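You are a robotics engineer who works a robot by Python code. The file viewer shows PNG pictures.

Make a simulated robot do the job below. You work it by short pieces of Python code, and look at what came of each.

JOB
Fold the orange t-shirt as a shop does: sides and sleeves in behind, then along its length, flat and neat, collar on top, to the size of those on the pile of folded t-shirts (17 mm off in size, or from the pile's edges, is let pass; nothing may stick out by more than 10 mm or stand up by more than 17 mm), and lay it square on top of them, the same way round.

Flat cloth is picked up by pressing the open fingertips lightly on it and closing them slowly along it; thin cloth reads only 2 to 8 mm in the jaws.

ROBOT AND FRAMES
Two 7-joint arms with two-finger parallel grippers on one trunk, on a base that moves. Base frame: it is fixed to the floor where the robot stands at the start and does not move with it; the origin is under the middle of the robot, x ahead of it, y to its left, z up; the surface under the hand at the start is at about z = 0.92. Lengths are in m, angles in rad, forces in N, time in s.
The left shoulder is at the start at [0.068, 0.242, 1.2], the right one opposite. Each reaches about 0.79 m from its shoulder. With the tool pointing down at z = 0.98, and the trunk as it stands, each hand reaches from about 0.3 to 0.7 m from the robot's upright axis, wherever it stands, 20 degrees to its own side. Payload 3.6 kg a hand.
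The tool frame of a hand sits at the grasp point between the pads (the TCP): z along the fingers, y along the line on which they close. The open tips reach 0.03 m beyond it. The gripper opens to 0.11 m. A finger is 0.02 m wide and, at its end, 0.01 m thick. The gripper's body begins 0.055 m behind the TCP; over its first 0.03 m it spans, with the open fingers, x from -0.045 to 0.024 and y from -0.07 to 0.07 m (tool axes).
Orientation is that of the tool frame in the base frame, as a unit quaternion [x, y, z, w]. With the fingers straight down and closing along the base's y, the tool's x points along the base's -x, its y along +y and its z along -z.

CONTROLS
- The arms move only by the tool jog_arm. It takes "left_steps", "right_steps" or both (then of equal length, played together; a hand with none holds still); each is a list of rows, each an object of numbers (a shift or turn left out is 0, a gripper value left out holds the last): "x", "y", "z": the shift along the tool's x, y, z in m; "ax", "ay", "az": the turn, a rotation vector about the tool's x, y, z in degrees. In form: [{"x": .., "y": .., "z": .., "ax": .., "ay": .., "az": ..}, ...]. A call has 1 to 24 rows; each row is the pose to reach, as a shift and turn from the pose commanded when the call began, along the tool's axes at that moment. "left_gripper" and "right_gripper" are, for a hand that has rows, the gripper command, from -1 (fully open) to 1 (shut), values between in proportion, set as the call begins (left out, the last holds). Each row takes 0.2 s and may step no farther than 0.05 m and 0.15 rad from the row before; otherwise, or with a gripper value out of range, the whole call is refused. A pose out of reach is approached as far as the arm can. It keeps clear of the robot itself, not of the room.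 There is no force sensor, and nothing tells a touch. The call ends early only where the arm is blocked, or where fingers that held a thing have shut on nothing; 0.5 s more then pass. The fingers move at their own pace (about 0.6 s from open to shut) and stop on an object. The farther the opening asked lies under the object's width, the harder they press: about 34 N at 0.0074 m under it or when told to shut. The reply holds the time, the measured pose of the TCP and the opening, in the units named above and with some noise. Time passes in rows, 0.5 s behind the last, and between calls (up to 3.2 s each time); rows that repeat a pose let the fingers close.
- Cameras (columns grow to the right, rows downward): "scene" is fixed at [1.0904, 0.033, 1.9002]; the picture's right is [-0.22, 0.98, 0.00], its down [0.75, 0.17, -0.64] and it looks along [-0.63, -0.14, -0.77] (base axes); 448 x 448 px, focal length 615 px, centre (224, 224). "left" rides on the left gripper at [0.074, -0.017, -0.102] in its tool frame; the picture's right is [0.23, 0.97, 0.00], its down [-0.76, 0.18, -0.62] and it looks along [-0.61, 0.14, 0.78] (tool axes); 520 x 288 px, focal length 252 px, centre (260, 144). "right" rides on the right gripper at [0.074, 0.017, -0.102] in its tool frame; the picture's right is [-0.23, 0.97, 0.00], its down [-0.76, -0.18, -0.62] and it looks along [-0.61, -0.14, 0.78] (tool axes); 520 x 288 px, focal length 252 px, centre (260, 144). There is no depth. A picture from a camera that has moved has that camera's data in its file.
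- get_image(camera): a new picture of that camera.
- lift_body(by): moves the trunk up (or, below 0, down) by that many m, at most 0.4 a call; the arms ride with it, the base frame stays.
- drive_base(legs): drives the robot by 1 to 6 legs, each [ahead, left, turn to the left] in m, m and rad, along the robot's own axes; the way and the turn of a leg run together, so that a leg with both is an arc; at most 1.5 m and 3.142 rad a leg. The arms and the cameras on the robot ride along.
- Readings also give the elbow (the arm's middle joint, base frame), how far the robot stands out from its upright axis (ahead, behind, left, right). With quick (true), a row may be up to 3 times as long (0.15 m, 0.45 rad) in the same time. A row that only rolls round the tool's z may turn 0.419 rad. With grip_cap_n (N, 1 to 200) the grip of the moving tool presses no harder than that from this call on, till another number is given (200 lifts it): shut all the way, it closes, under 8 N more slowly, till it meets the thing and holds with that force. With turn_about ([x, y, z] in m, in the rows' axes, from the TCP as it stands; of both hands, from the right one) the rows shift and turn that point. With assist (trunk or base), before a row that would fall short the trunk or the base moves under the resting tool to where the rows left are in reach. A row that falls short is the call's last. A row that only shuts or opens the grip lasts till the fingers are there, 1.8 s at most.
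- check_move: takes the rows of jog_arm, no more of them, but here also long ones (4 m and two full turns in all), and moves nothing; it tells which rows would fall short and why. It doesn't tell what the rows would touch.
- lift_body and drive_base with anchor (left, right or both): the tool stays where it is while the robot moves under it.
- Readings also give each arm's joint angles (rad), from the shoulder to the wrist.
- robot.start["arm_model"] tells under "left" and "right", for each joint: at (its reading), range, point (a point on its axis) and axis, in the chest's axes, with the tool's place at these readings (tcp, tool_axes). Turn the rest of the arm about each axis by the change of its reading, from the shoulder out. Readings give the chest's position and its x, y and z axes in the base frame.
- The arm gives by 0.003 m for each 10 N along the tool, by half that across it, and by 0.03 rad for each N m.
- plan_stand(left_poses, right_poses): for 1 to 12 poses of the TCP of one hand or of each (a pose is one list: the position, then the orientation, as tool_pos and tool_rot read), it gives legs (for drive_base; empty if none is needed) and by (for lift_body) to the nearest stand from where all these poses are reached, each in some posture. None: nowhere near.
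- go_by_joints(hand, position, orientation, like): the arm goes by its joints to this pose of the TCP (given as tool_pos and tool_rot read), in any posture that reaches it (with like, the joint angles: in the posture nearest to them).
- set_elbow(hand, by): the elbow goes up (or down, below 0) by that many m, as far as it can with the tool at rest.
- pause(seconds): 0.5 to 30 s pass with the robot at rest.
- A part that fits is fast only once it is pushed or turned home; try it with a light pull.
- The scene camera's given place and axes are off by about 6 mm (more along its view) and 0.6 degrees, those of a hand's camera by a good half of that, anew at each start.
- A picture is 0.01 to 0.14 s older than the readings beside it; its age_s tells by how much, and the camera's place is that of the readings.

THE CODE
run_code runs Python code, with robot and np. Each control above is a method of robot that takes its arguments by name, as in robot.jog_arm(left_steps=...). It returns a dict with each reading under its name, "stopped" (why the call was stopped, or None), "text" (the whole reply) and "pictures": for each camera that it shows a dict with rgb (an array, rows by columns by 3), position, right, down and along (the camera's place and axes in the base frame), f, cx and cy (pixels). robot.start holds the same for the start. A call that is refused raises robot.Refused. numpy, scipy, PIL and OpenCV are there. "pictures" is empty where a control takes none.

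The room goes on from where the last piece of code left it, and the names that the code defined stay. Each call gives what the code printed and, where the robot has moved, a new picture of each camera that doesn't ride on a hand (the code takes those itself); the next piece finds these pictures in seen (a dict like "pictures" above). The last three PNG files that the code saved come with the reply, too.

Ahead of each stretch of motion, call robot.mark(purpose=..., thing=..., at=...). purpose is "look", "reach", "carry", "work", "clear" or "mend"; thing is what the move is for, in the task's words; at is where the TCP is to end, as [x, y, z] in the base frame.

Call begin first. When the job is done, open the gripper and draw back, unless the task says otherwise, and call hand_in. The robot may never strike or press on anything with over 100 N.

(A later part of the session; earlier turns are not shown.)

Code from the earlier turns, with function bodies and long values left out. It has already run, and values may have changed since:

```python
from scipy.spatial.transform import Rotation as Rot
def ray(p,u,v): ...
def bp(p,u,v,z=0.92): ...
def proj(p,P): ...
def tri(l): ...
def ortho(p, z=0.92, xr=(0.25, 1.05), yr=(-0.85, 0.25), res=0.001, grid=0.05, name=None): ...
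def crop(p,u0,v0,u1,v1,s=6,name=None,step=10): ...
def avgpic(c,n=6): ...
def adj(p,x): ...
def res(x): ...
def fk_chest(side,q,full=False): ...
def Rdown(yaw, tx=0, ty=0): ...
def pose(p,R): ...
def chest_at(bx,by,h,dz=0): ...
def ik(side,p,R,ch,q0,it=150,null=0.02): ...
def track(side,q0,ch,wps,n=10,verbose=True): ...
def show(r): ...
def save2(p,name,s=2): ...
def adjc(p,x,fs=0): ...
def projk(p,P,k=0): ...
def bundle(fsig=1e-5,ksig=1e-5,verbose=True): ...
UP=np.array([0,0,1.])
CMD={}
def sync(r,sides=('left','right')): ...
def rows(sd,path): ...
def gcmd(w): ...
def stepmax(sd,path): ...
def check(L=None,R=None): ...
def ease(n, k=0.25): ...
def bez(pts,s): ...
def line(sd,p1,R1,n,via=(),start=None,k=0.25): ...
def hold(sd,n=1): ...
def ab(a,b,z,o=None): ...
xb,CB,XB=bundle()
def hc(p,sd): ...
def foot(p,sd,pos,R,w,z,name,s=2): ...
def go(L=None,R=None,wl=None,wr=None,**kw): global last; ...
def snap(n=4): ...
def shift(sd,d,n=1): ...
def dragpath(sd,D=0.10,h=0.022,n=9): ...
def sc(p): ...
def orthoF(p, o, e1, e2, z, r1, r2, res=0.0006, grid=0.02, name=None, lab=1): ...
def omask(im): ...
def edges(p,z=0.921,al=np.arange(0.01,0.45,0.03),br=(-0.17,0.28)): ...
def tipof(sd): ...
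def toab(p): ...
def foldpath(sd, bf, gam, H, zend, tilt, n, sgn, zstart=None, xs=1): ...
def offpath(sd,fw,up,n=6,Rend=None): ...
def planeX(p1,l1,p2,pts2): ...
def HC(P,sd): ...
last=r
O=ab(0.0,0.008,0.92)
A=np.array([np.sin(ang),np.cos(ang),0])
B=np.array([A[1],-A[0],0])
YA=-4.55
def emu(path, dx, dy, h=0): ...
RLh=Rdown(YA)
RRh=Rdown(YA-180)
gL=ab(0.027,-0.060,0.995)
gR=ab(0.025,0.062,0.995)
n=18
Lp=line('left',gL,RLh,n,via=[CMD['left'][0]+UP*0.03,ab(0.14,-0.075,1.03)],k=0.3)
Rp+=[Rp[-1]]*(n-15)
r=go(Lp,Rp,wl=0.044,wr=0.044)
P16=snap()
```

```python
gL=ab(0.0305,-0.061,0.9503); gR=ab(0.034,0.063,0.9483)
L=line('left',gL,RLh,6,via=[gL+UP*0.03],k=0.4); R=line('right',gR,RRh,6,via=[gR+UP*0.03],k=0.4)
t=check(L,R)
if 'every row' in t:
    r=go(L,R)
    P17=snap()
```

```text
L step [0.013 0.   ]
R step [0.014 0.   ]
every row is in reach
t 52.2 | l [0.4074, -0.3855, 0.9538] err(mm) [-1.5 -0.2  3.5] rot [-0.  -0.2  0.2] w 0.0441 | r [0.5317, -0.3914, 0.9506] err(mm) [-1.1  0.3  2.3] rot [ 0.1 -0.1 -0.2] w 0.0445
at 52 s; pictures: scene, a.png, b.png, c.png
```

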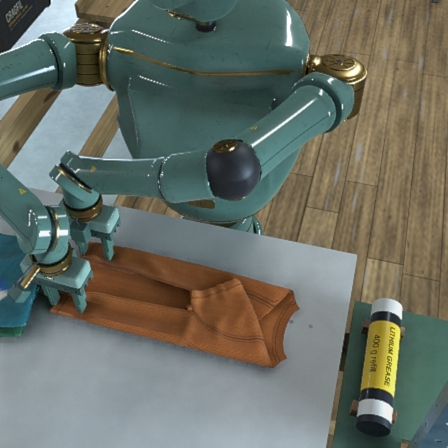

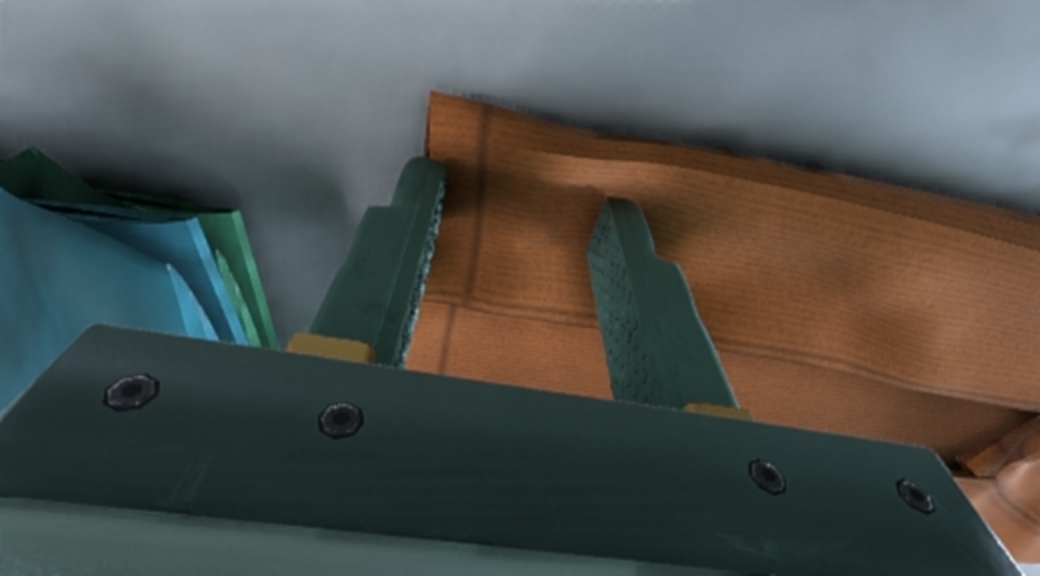

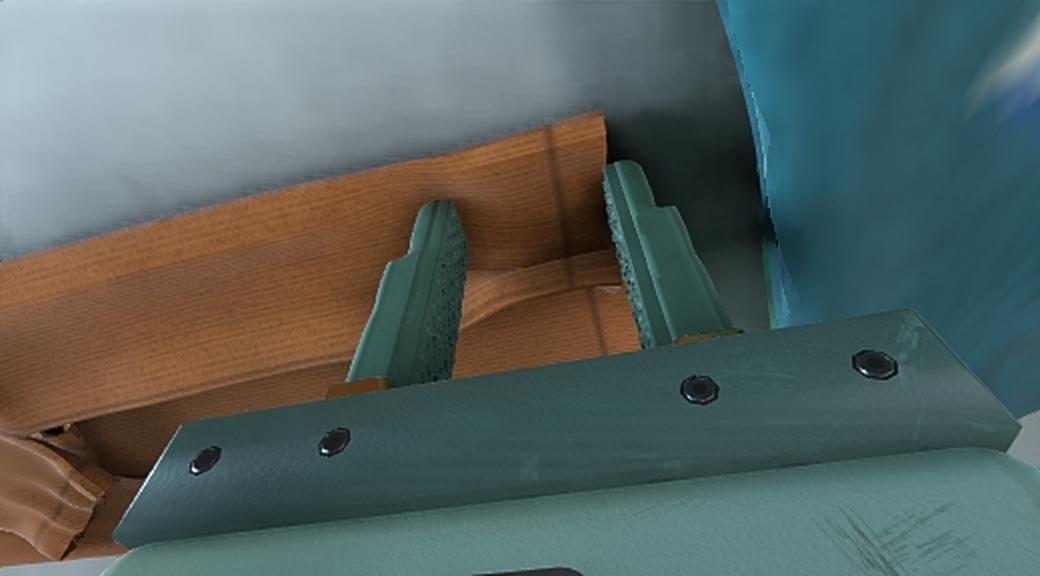

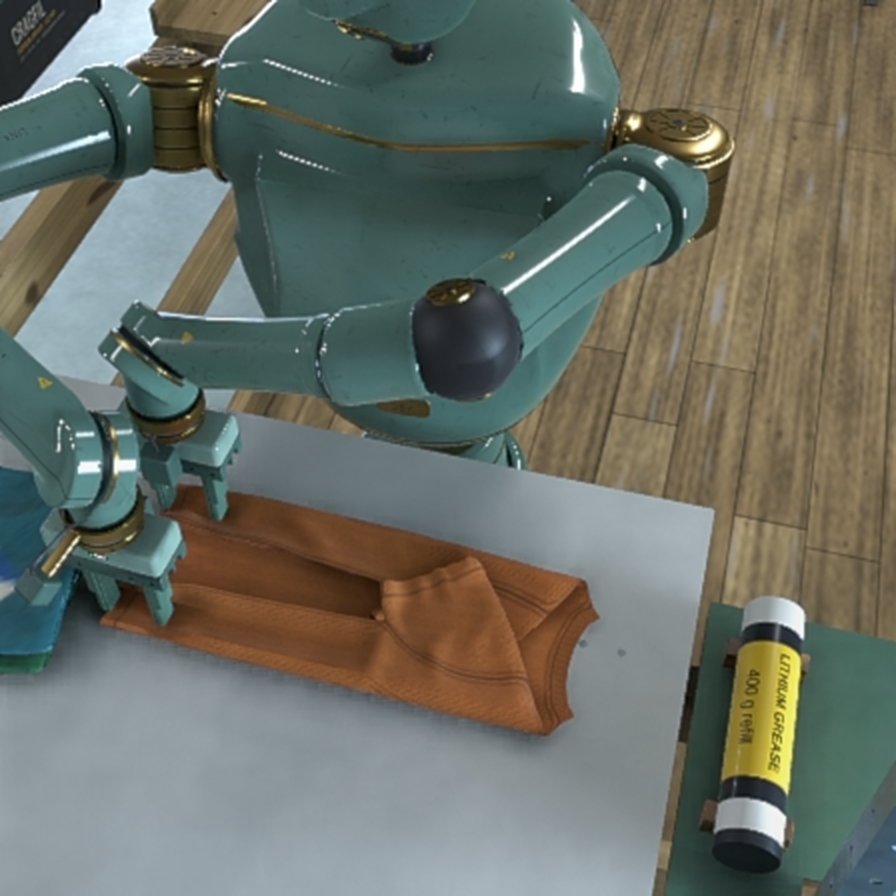

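```python
robot.mark(purpose='work',thing='orange t-shirt, pinch both hem corners',at=[float(v) for v in gL])
r=go(hold('left'),hold('right'),wl=0.032,wr=0.032)
r=go(hold('left'),hold('right'),wl=0.020,wr=0.020)
r=go(hold('left',2),hold('right',2),wl=0,wr=0)
P18=snap()
orthoF(sc(P18['scene']),O,A,B,0.925,(-0.04,0.49),(-0.2,0.2),name='c.png');
```

```text
t 52.9 | l [0.4072, -0.3861, 0.9538] err(mm) [-1.7 -0.8  3.5] rot [-0.  -0.1  0.2] w 0.0320 | r [0.5313, -0.391, 0.9507] err(mm) [-1.5  0.7  2.4] rot [ 0.2 -0.4 -0.2] w 0.0320
t 53.7 | l [0.4074, -0.3863, 0.9538] err(mm) [-1.5 -1.   3.5] rot [-0.   0.   0.2] w 0.0203 | r [0.5316, -0.391, 0.9506] err(mm) [-1.2  0.7  2.3] rot [ 0.2 -0.1 -0.2] w 0.0183
t 59.1 | l [0.4071, -0.3865, 0.9542] err(mm) [-1.8 -1.2  3.9] rot [-0.1  0.2  0.2] w 0.0062 | r [0.5309, -0.3916, 0.9506] err(mm) [-1.9  0.1  2.3] rot [ 0.2 -0.2 -0. ] w 0.0070
at 59 s; pictures: scene, a.png, b.png, c.png
```

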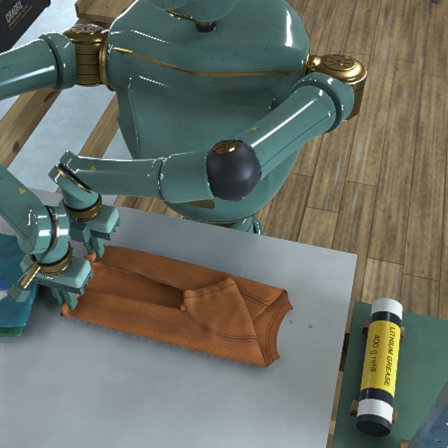

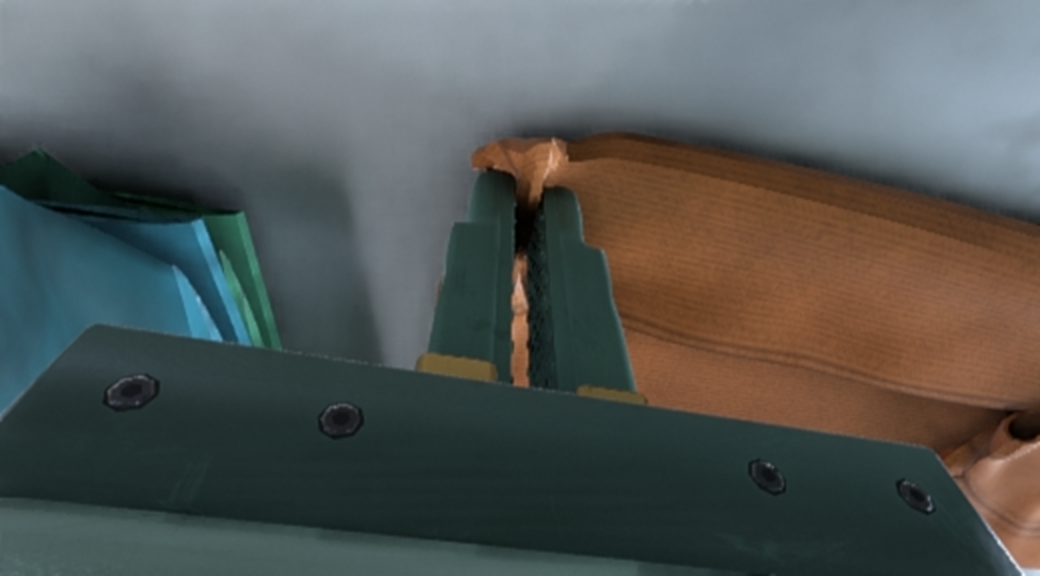

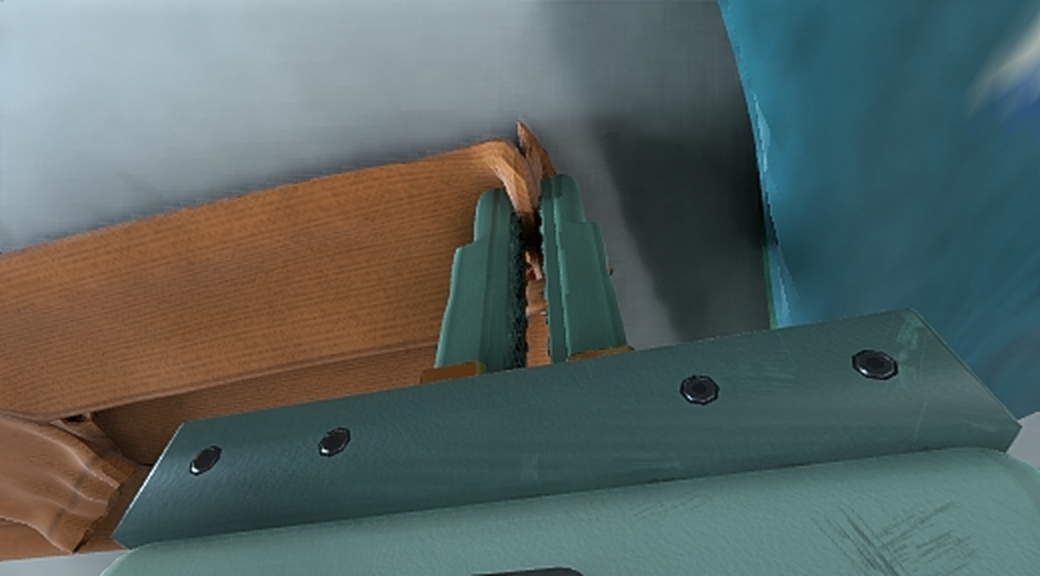

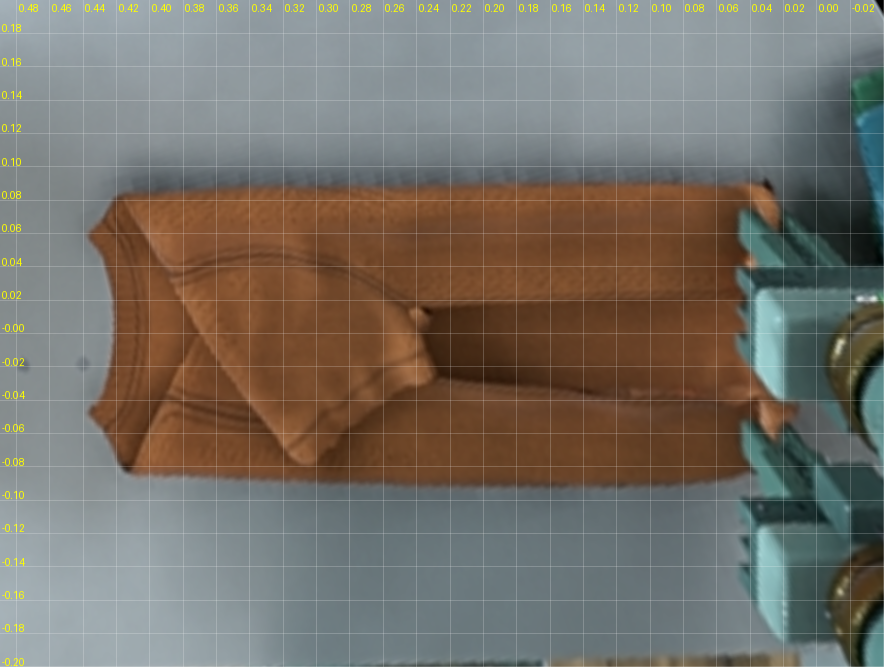

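```python
pL0=CMD['left'][0].copy(); pR0=CMD['right'][0].copy()
def both(dpath):
    return [(CMD['left'][0]+d,CMD['left'][1]) for d in dpath],[(CMD['right'][0]+d,CMD['right'][1]) for d in dpath]
dp=[bez([np.zeros(3),A*0.003+UP*0.05,A*0.06+UP*0.125,A*0.12+UP*0.137],s) for s in ease(11,0.3)]
L,R=both(dp); t=check(L,R)
if 'every row' in t:
    robot.mark(purpose='work',thing='orange t-shirt, fold along its length, hem to shoulders',at=[float(v) for v in ab(0.37,-0.061,0.978)])
    r=go(L,R)
    P19=snap()
```

```text
L step [0.027 0.   ]
R step [0.027 0.   ]
every row is in reach
t 61.6 | l [0.4172, -0.2653, 1.0876] err(mm) [-1.2  0.4  0.3] rot [ 0.1 -0.1  0.1] w 0.0035 | r [0.5409, -0.2718, 1.0862] err(mm) [-1.4  0.3  0.9] rot [-0.1  0.1 -0.2] w 0.0070
at 62 s; pictures: scene, a.png, b.png, c.png
```

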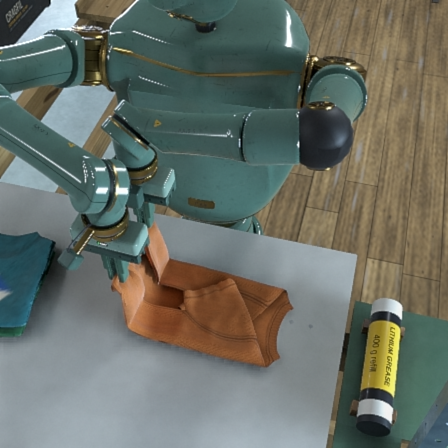

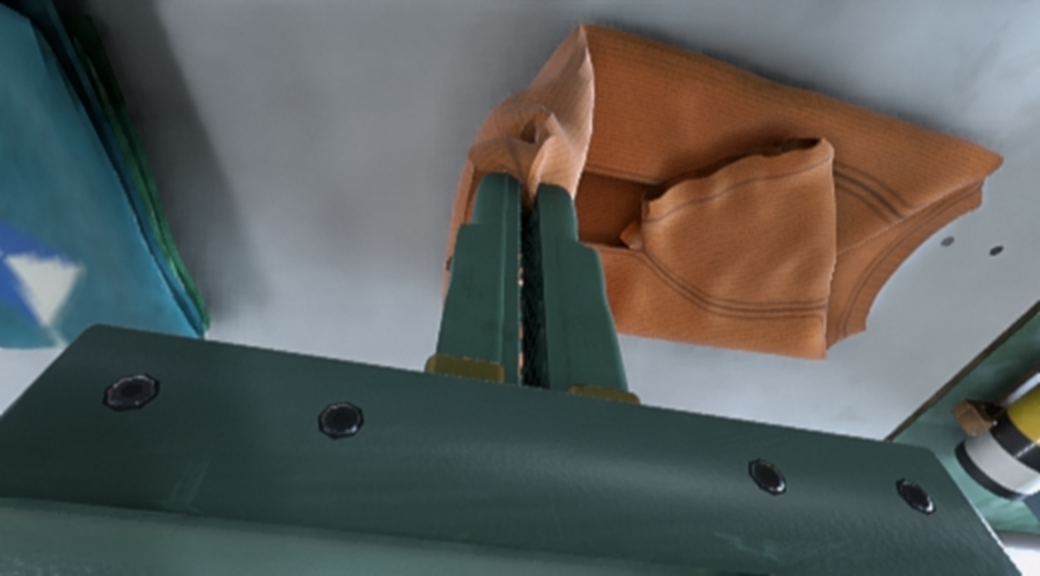

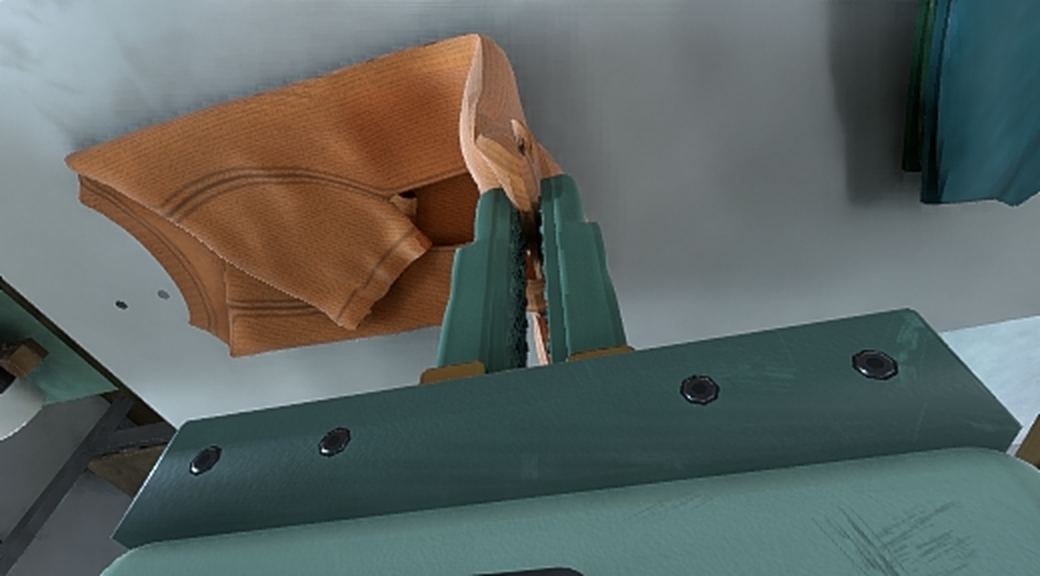

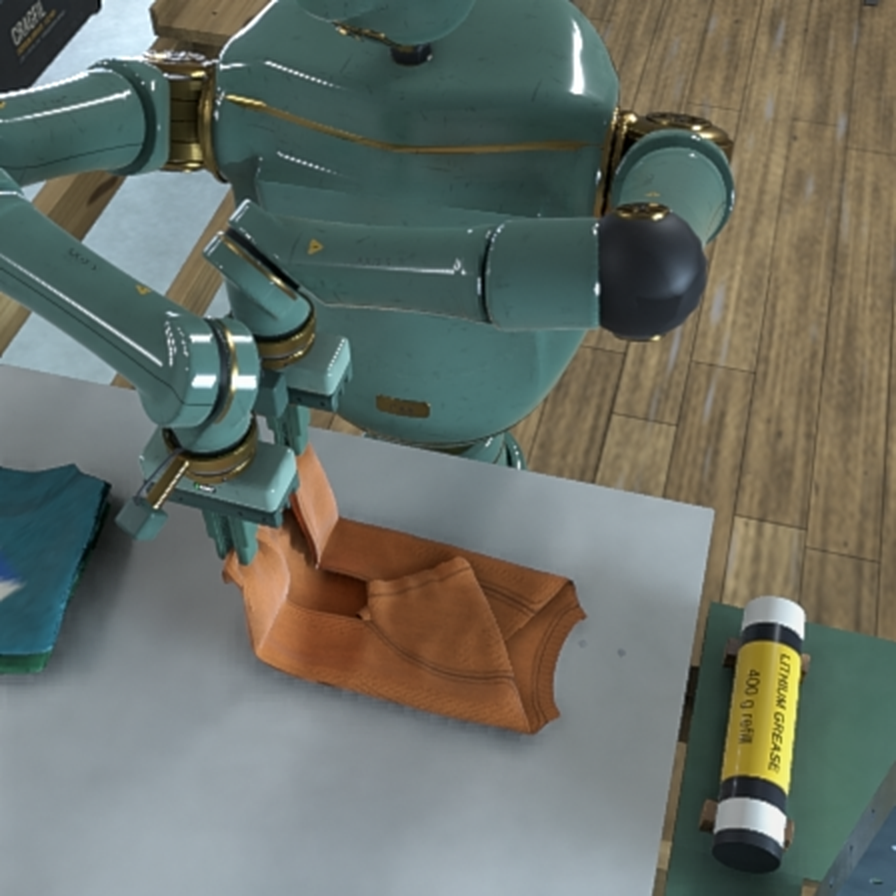

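```python
crop(P19['left'],200,0,340,170,6,'a.png')
crop(P19['scene'],95,200,215,350,7,'b.png')
orthoF(sc(P19['scene']),O,A,B,0.925,(0.05,0.49),(-0.2,0.2),name='c.png');
```

```text
at 62 s; pictures: a.png, b.png, c.png
```

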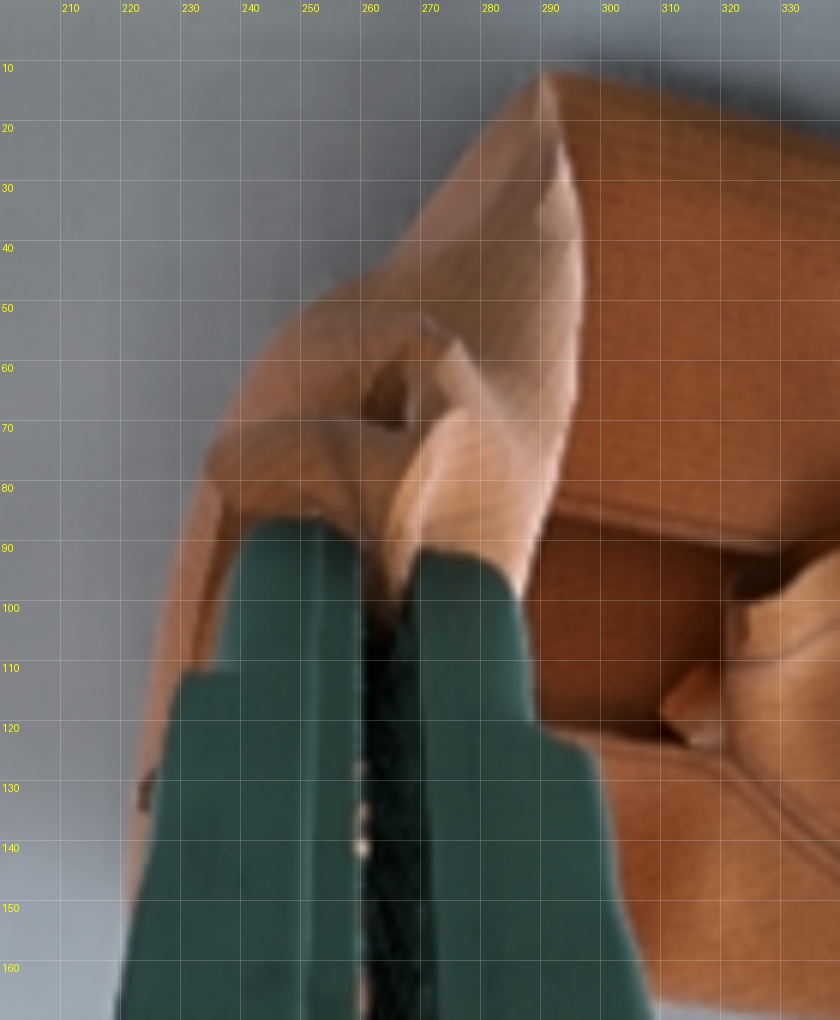

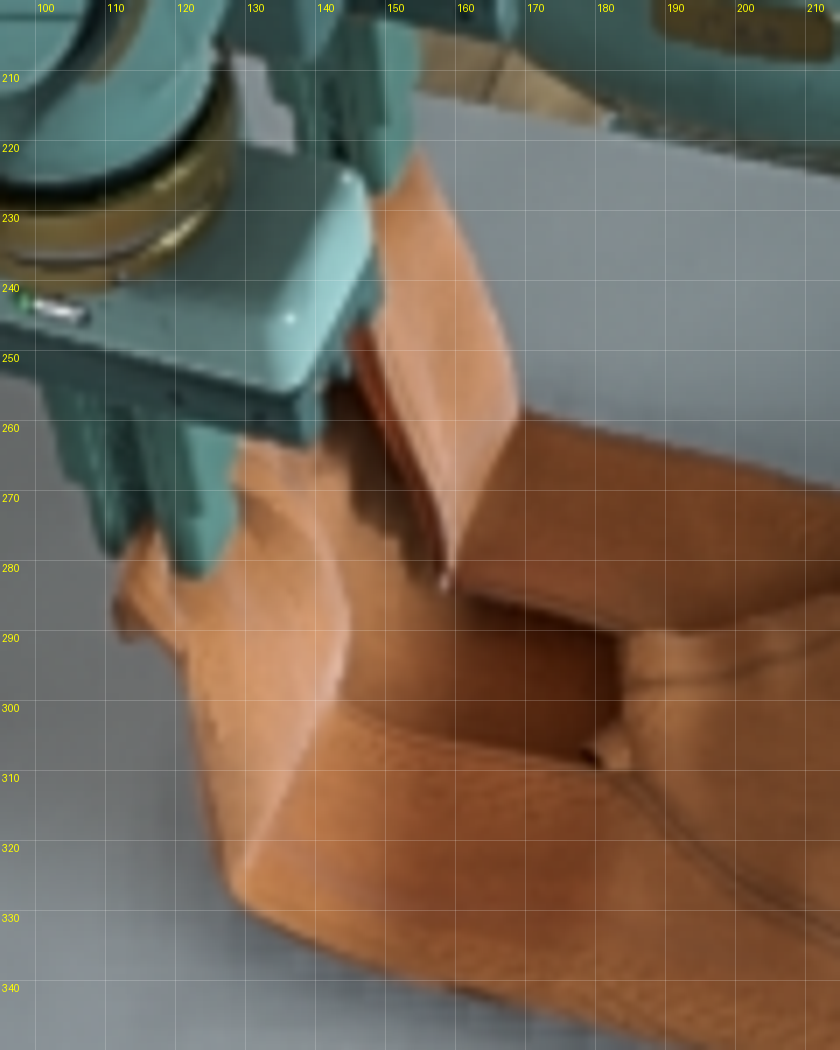

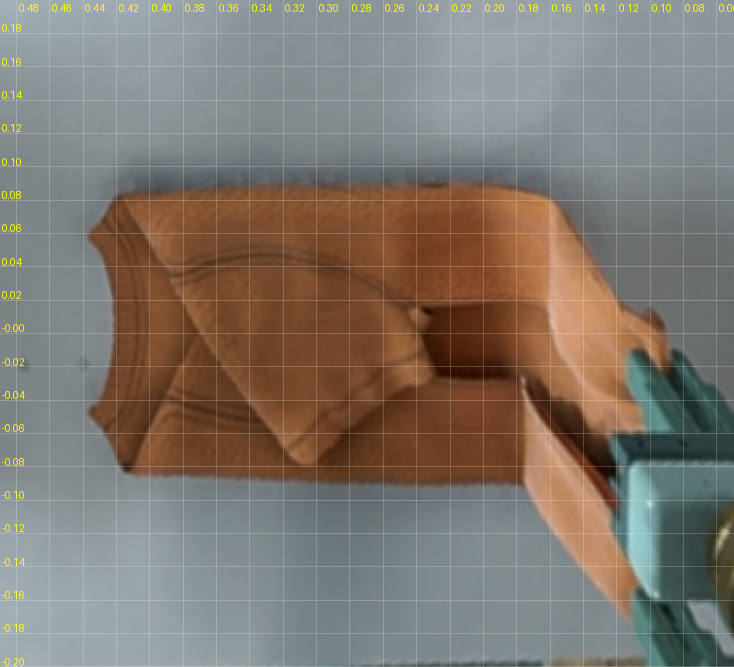

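```python
def ride(r0,r1):
    # carry the commanded poses along with the base
    for sd in ['left','right']:
        pass
prev=last
r=robot.drive_base(legs=[[0.006,0.10,0.0]]); last=r; show(r)
for sd in ['left','right']:
    dR=Rot.from_euler('z',r['robot x, y, heading'][2]-prev['robot x, y, heading'][2]).as_matrix()
    CMD[sd]=(CMD[sd][0]+np.array(r[sd+'_tool_pos'])-np.array(prev[sd+'_tool_pos']),dR@CMD[sd][1])
print(toab(CMD['left'][0]),toab(CMD['right'][0]))
eL=ab(0.369,-0.061,0.979); eR=ab(0.3725,0.063,0.977)
def down(sd,e,Rm,n=12):
    p=CMD[sd][0]
    return line(sd,e,Rm,n,via=[p+A*0.05-UP*0.015,e-A*0.02+UP*0.035],k=0.3)
L=down('left',eL,RLh);R=down('right',eR,RRh); t=check(L,R)
if 'every row' in t and not r['stopped']:
    r=go(L,R)
    P20=snap()
    orthoF(sc(P20['scene']),O,A,B,0.93,(0.1,0.49),(-0.2,0.2),name='c.png');
```

```text
time_s 63.6
left_tool_pos [0.4231, -0.164, 1.0877]
left_tool_rot [0.039, 0.999, 0.002, 0.001]
left_gripper_width 0.0035
left_joint angles [2.143, 0.056, -1.714, 1.838, 2.454, -1.623, 2.114]
left_elbow [0.433, 0.121, 1.329]
right_tool_pos [0.5468, -0.1701, 1.0859]
right_tool_rot [0.999, -0.04, -0.001, 0.001]
right_gripper_width 0.007
right_joint angles [2.169, 0.333, -1.922, 1.682, -1.63, 1.62, 0.822]
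right_elbow [0.426, -0.4269, 1.327]
robot x, y, heading [0.0798, -0.1126, -0.002]
chest position [0.1295, -0.1106, 1.202]
stopped None
[ 0.25194879 -0.06315463  1.0874    ] [0.25584753 0.06081364 1.085     ]
L step [0.021 0.   ]
R step [0.021 0.   ]
every row is in reach
t 66.2 | l [0.4343, -0.0474, 0.9799] err(mm) [-1.4  0.5  0.9] rot [ 0.1 -0.2  0.1] w 0.0035 | r [0.5585, -0.0542, 0.9777] err(mm) [-1.1  0.1  0.7] rot [-0.1  0.2  0.1] w 0.0070
at 66 s; pictures: scene, a.png, b.png, c.png
```

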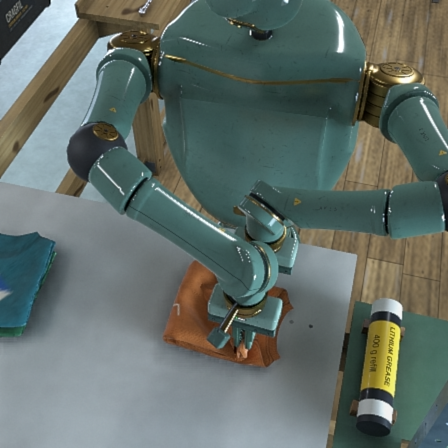

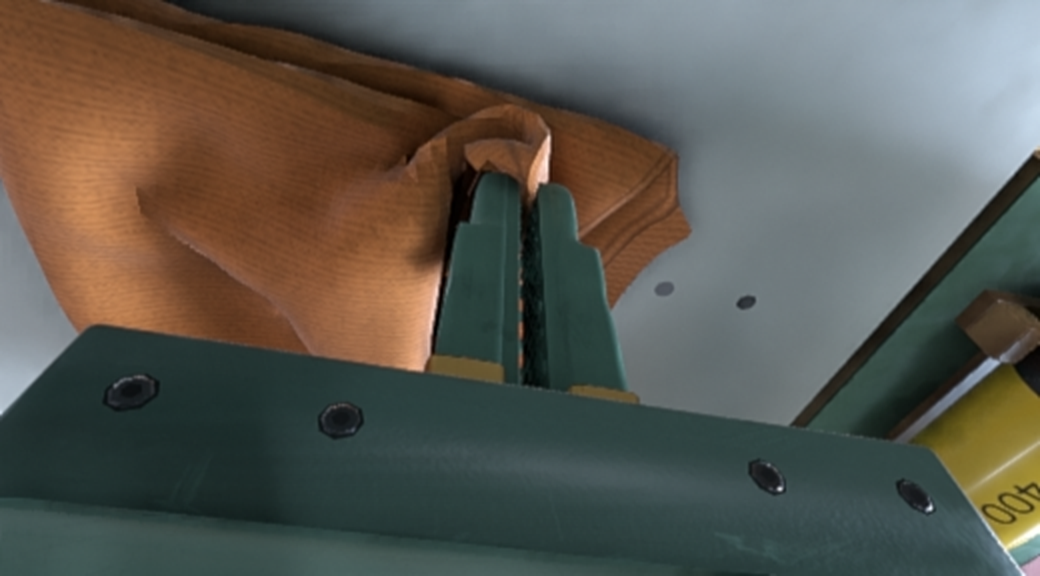

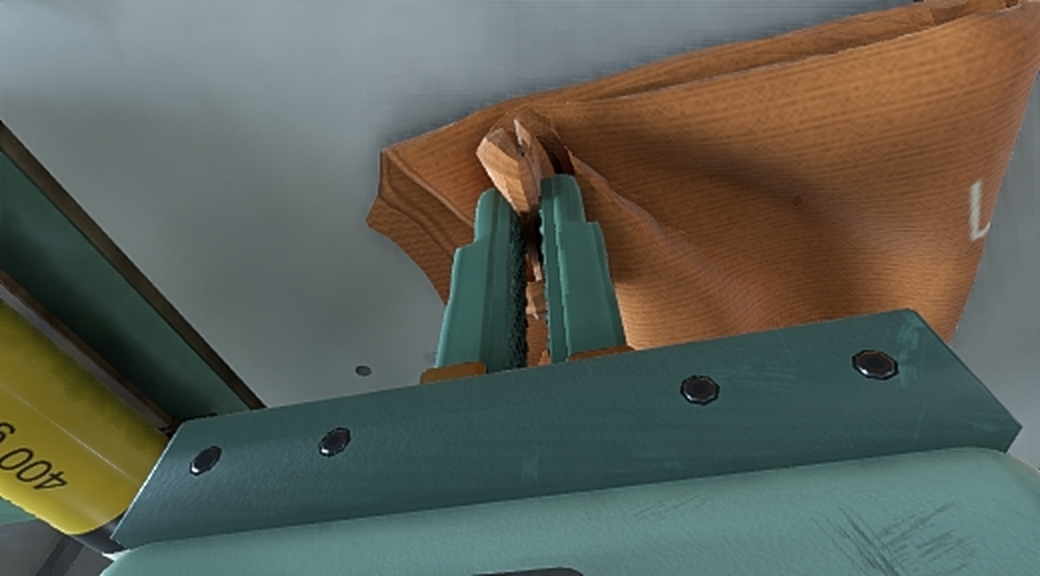

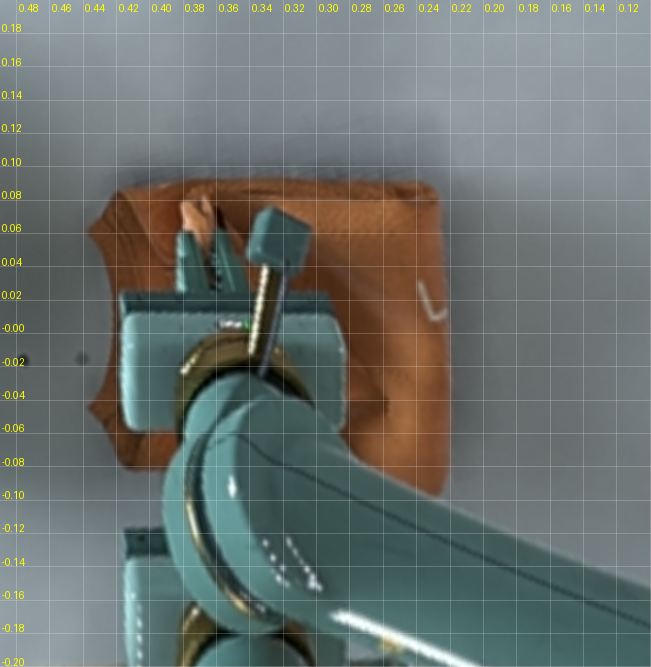

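```python
def offs(P,sd,uv,key):
    q=hc(P[sd],sd); return XB[key]-bp(q,*uv,XB[key][2])
print('left off',offs(P20,'left',(332.3,144.5),'d1').round(4),offs(P20,'left',(373.2,151.2),'d2').round(4))
print('right off',offs(P20,'right',(181.5,185.5),'d2').round(4))
print('left off19',offs(P19,'left',(473.8,121),'d1').round(4),'right off19',offs(P19,'right',(81.8,147.3),'d1').round(4),offs(P19,'right',(60.7,152.5),'d2').round(4))
orthoF(hc(P20['left'],'left'),O,A,B,0.932,(0.18,0.47),(-0.12,0.06),res=0.0003,name='a.png')
orthoF(hc(P20['right'],'right'),O,A,B,0.932,(0.18,0.47),(-0.06,0.12),res=0.0003,name='b.png')
crop(P20['scene'],150,245,300,380,7,'c.png');
```

```text
left off [-0.0007  0.0006  0.    ] [-0.0007  0.0001  0.    ]
right off [-0.0005  0.0027  0.    ]
left off19 [0.0003 0.0012 0.    ] right off19 [-0.0005  0.0082  0.    ] [-0.0001  0.0087  0.    ]
at 66 s; pictures: a.png, b.png, c.png
```

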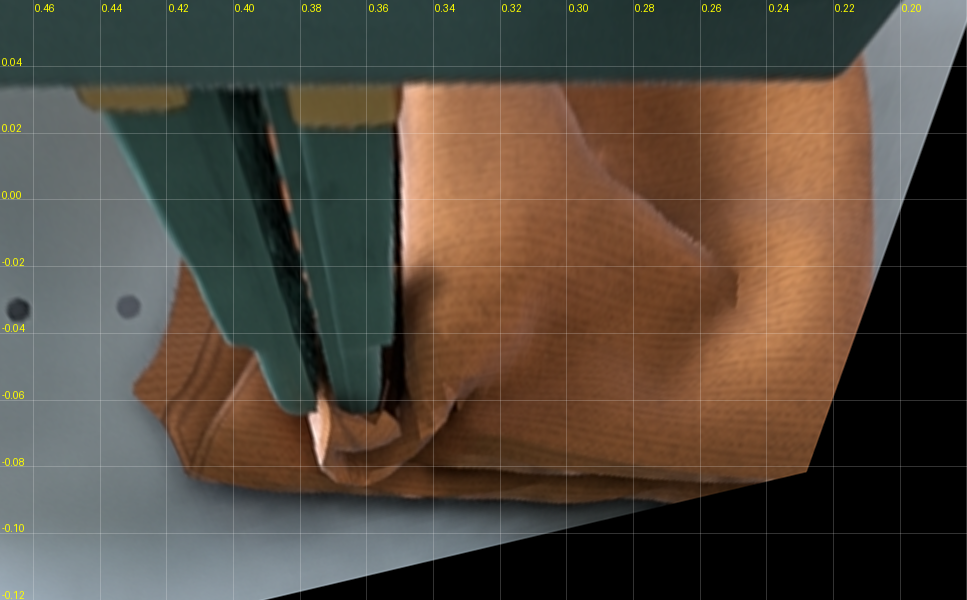

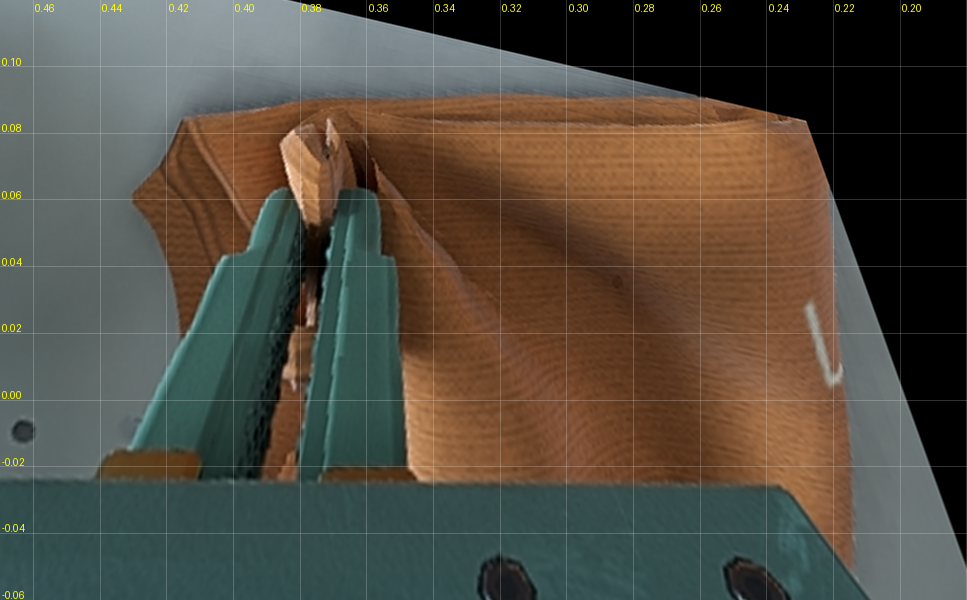

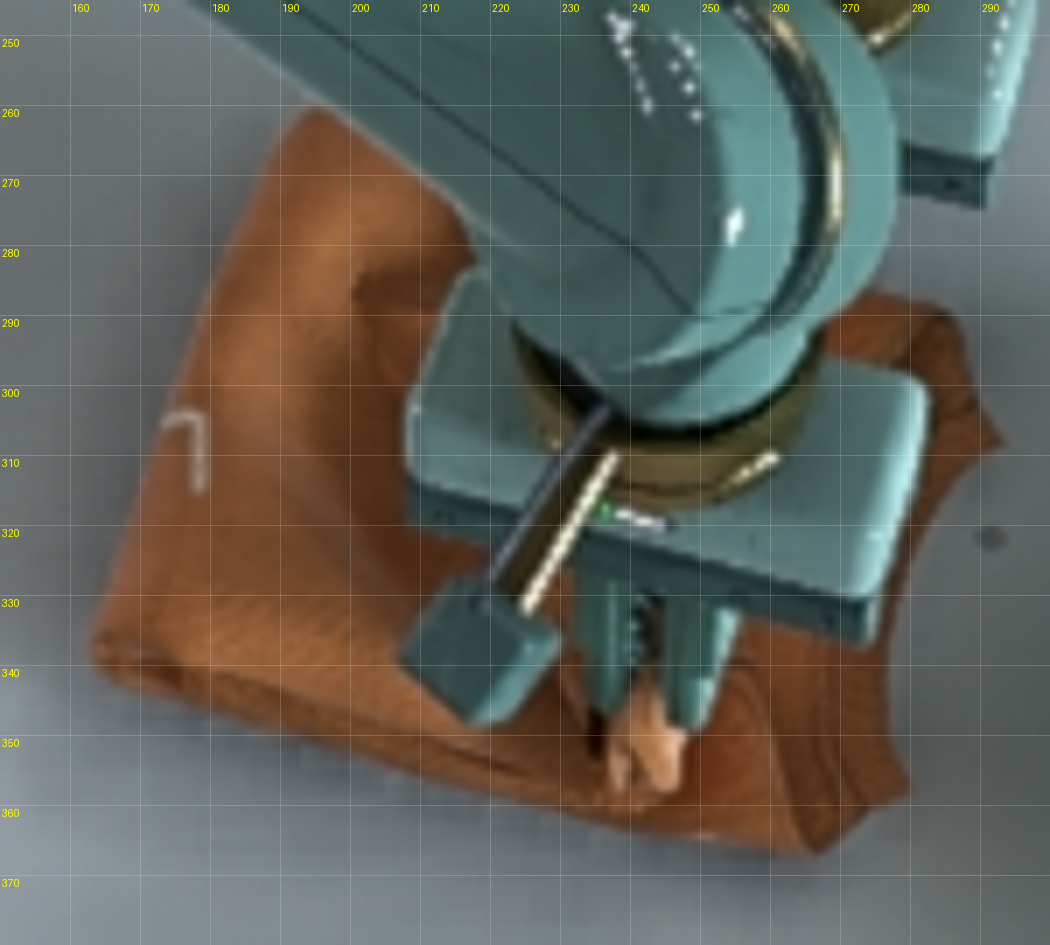

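```python
dp=[bez([np.zeros(3),-A*0.02+UP*0.035,-A*0.075+UP*0.05,-A*0.018+UP*0.002],s) for s in ease(10,0.3)]
print(np.round([(d@A,d[2]) for d in dp],3))
L,R=both(dp); t=check(L,R)
if 'every row' in t:
    robot.mark(purpose='work',thing='orange t-shirt, set the length of the fold',at=[float(v) for v in L[-1][0]])
    r=go(L,R)
    P21=snap()
    orthoF(sc(P21['scene']),O,A,B,0.93,(0.1,0.49),(-0.2,0.2),name='c.png');
```

```text
[[-0.001  0.002]
 [-0.007  0.009]
 [-0.016  0.019]
 [-0.028  0.028]
 [-0.038  0.032]
 [-0.043  0.031]
 [-0.041  0.025]
 [-0.031  0.014]
 [-0.022  0.005]
 [-0.018  0.002]]
L step [0.015 0.   ]
R step [0.015 0.   ]
every row is in reach
t 68.7 | l [0.4336, -0.0645, 0.9813] err(mm) [-0.7  1.3  0.3] rot [ 0.1 -0.2  0.1] w 0.0035 | r [0.5573, -0.0712, 0.9793] err(mm) [-0.9  1.   0.3] rot [ 0.   0.2 -0. ] w 0.0070
at 69 s; pictures: scene, a.png, b.png, c.png
```

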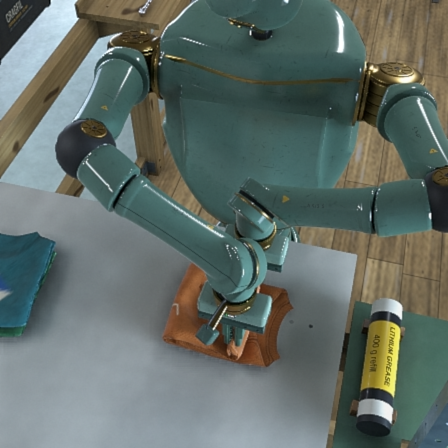

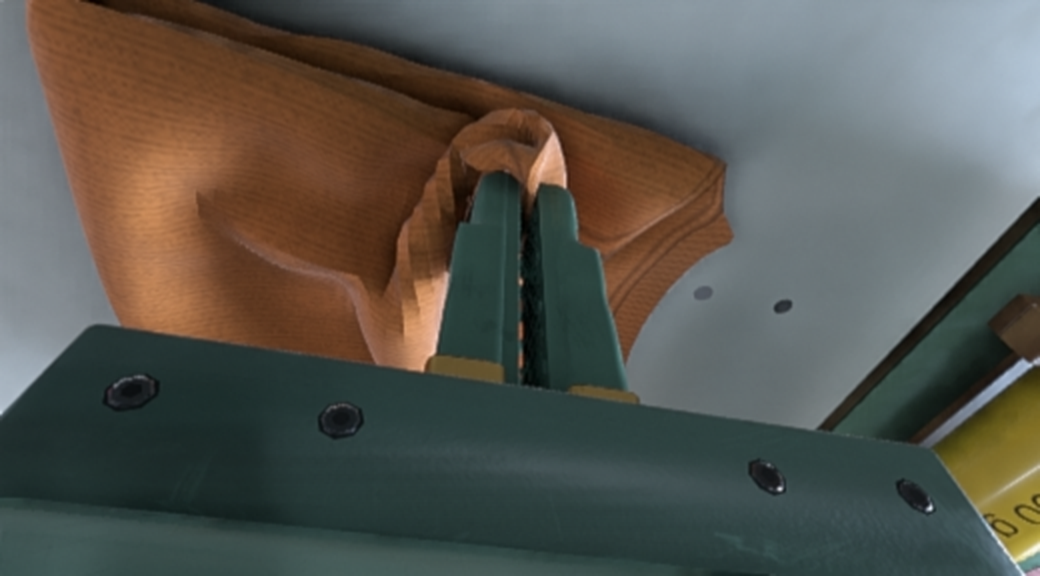

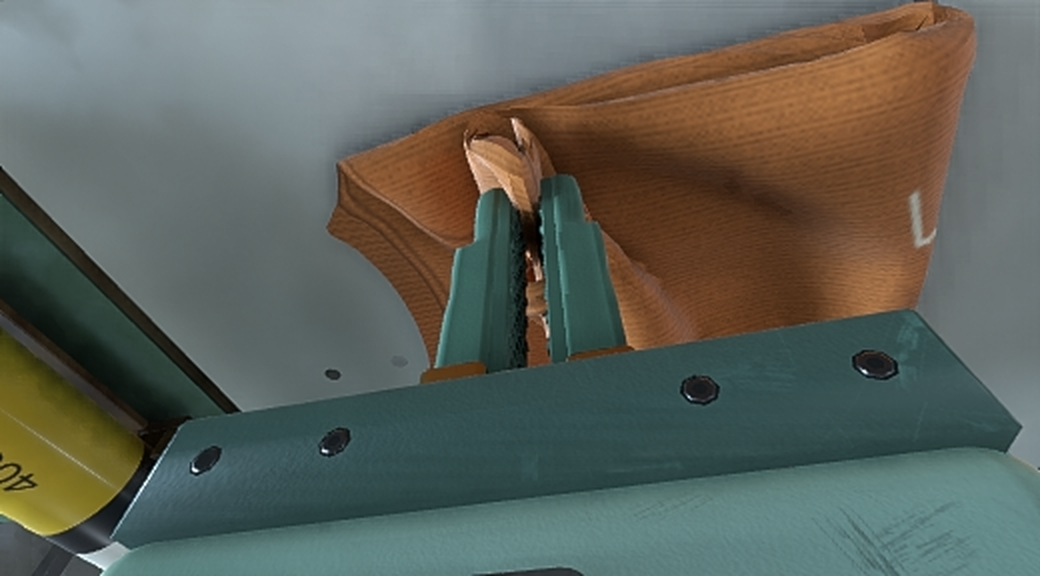

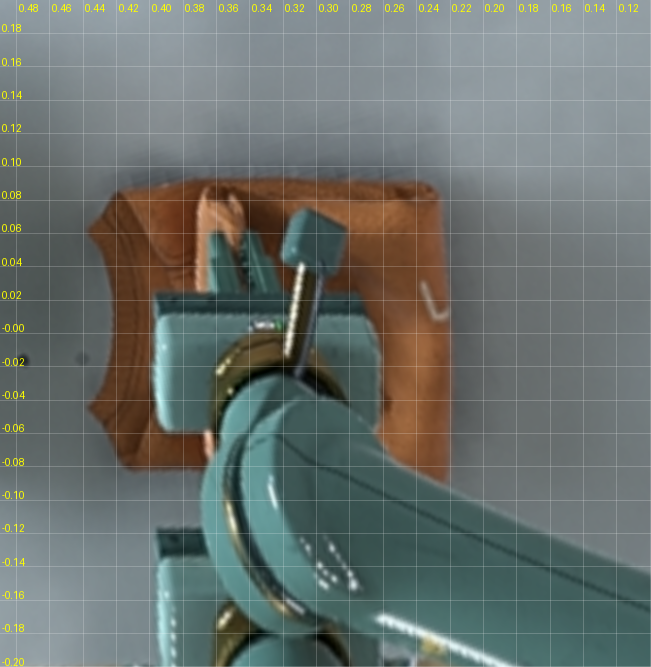

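```python
dp=[bez([np.zeros(3),-A*0.01+UP*0.07,-A*0.10+UP*0.14,-A*0.195+UP*0.10],s) for s in ease(12,0.3)]
print(np.round([(0.351+d@A,0.03+d[2]) for d in dp],3).tolist())
L,R=both(dp); t=check(L,R)
if 'every row' in t:
    robot.mark(purpose='mend',thing='orange t-shirt, reopen the length fold that rolled too far',at=[float(v) for v in L[-1][0]])
    r=go(L,R)
    P22=snap()
    orthoF(sc(P22['scene']),O,A,B,0.925,(0.05,0.49),(-0.2,0.2),name='c.png');
```

```text
[[0.35, 0.033], [0.348, 0.044], [0.341, 0.061], [0.328, 0.083], [0.309, 0.104], [0.285, 0.121], [0.258, 0.134], [0.228, 0.141], [0.198, 0.141], [0.175, 0.137], [0.161, 0.132], [0.156, 0.13]]
L step [0.031 0.   ]
R step [0.031 0.   ]
every row is in reach
t 71.6 | l [0.418, -0.2597, 1.0812] err(mm) [-0.8  0.5  0.2] rot [ 0.1 -0.1  0.1] w 0.0035 | r [0.541, -0.2656, 1.0795] err(mm) [-1.7  1.   0.5] rot [0.  0.1 0.1] w 0.0070
at 72 s; pictures: scene, a.png, b.png, c.png
```

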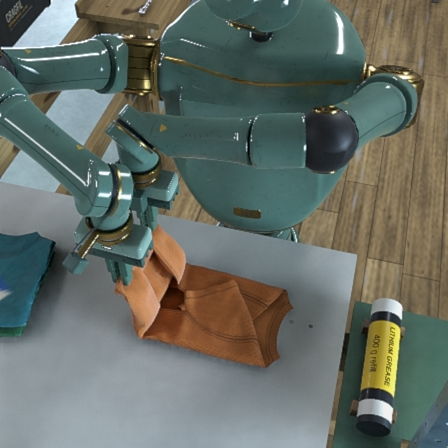

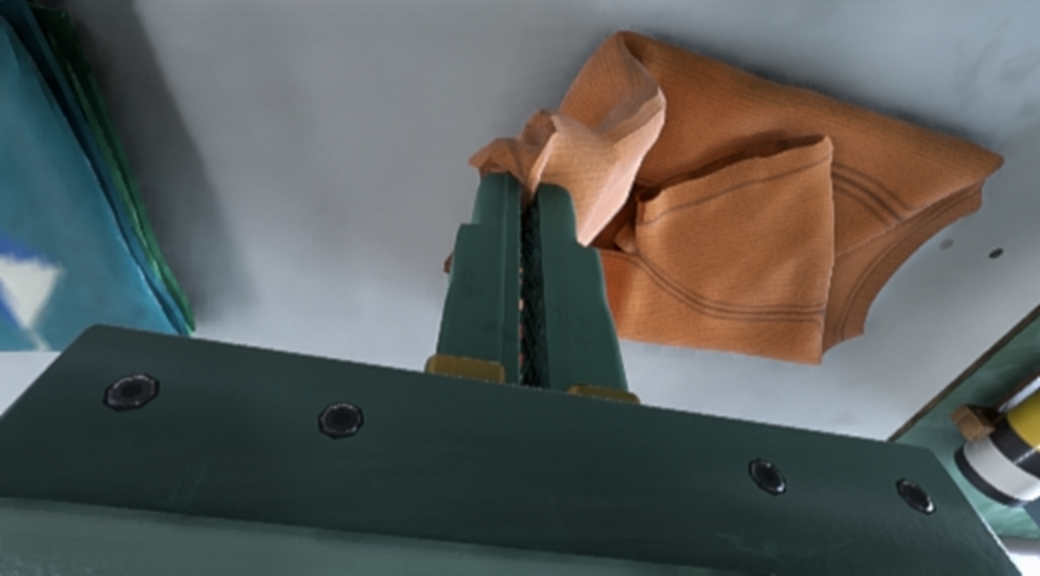

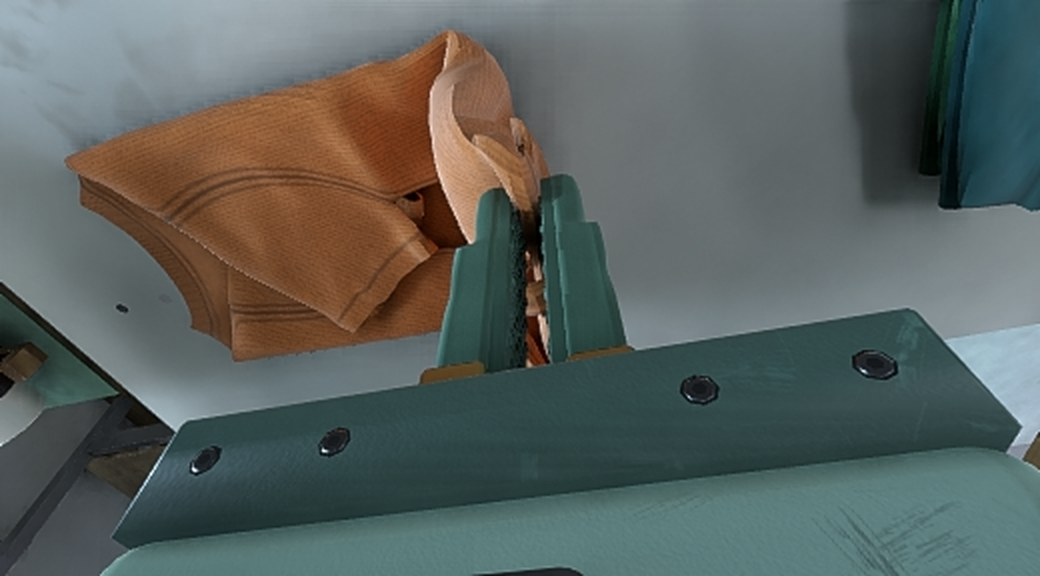

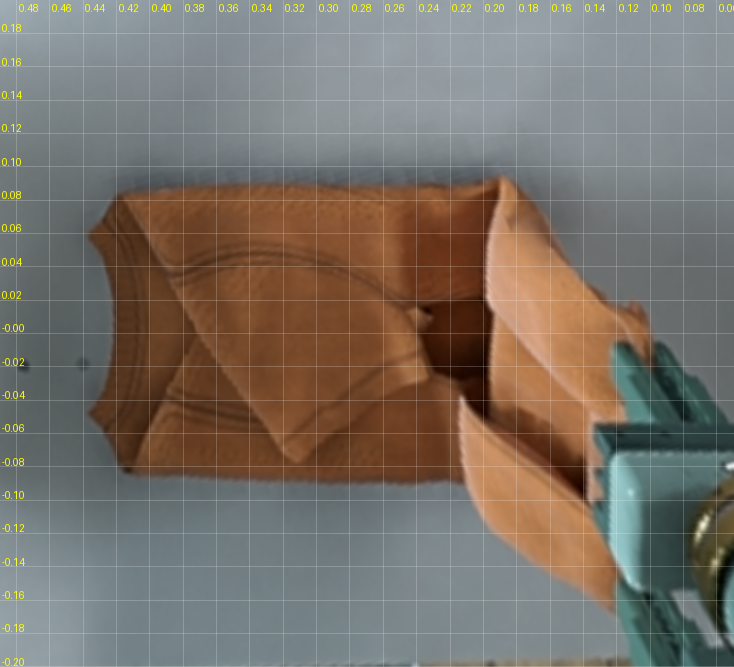

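```python
print(toab(bp(hc(P22['left'],'left'),312,16,0.93)),toab(bp(hc(P22['right'],'right'),225,15,0.93)))
dp=[bez([np.zeros(3),A*0.08+UP*0.005,A*0.15-UP*0.04,A*0.194-UP*0.099],s) for s in ease(13,0.3)]
print(np.round([(0.156+d@A,0.13+d[2]) for d in dp],3).tolist())
L,R=both(dp); t=check(L,R)
if 'every row' in t:
    robot.mark(purpose='work',thing='orange t-shirt, fold along its length, hem to shoulders',at=[float(v) for v in L[-1][0]])
    r=go(L,R)
    P23=snap()
    orthoF(sc(P23['scene']),O,A,B,0.93,(0.1,0.49),(-0.2,0.2),name='c.png');
```

```text
[ 0.19680736 -0.09378748  0.93      ] [0.18821958 0.09508549 0.93      ]
[[0.159, 0.13], [0.169, 0.13], [0.186, 0.13], [0.208, 0.126], [0.233, 0.12], [0.256, 0.11], [0.277, 0.098], [0.298, 0.084], [0.317, 0.068], [0.332, 0.053], [0.342, 0.041], [0.348, 0.033], [0.35, 0.031]]
L step [0.025 0.   ]
R step [0.025 0.   ]
every row is in reach
t 74.7 | l [0.4333, -0.0661, 0.9828] err(mm) [-0.9  0.7  0.8] rot [ 0.1 -0.2  0.1] w 0.0035 | r [0.5573, -0.0729, 0.9802] err(mm) [-0.8  0.3  0.2] rot [-0.1  0.2 -0. ] w 0.0070
at 75 s; pictures: scene, a.png, b.png, c.png
```

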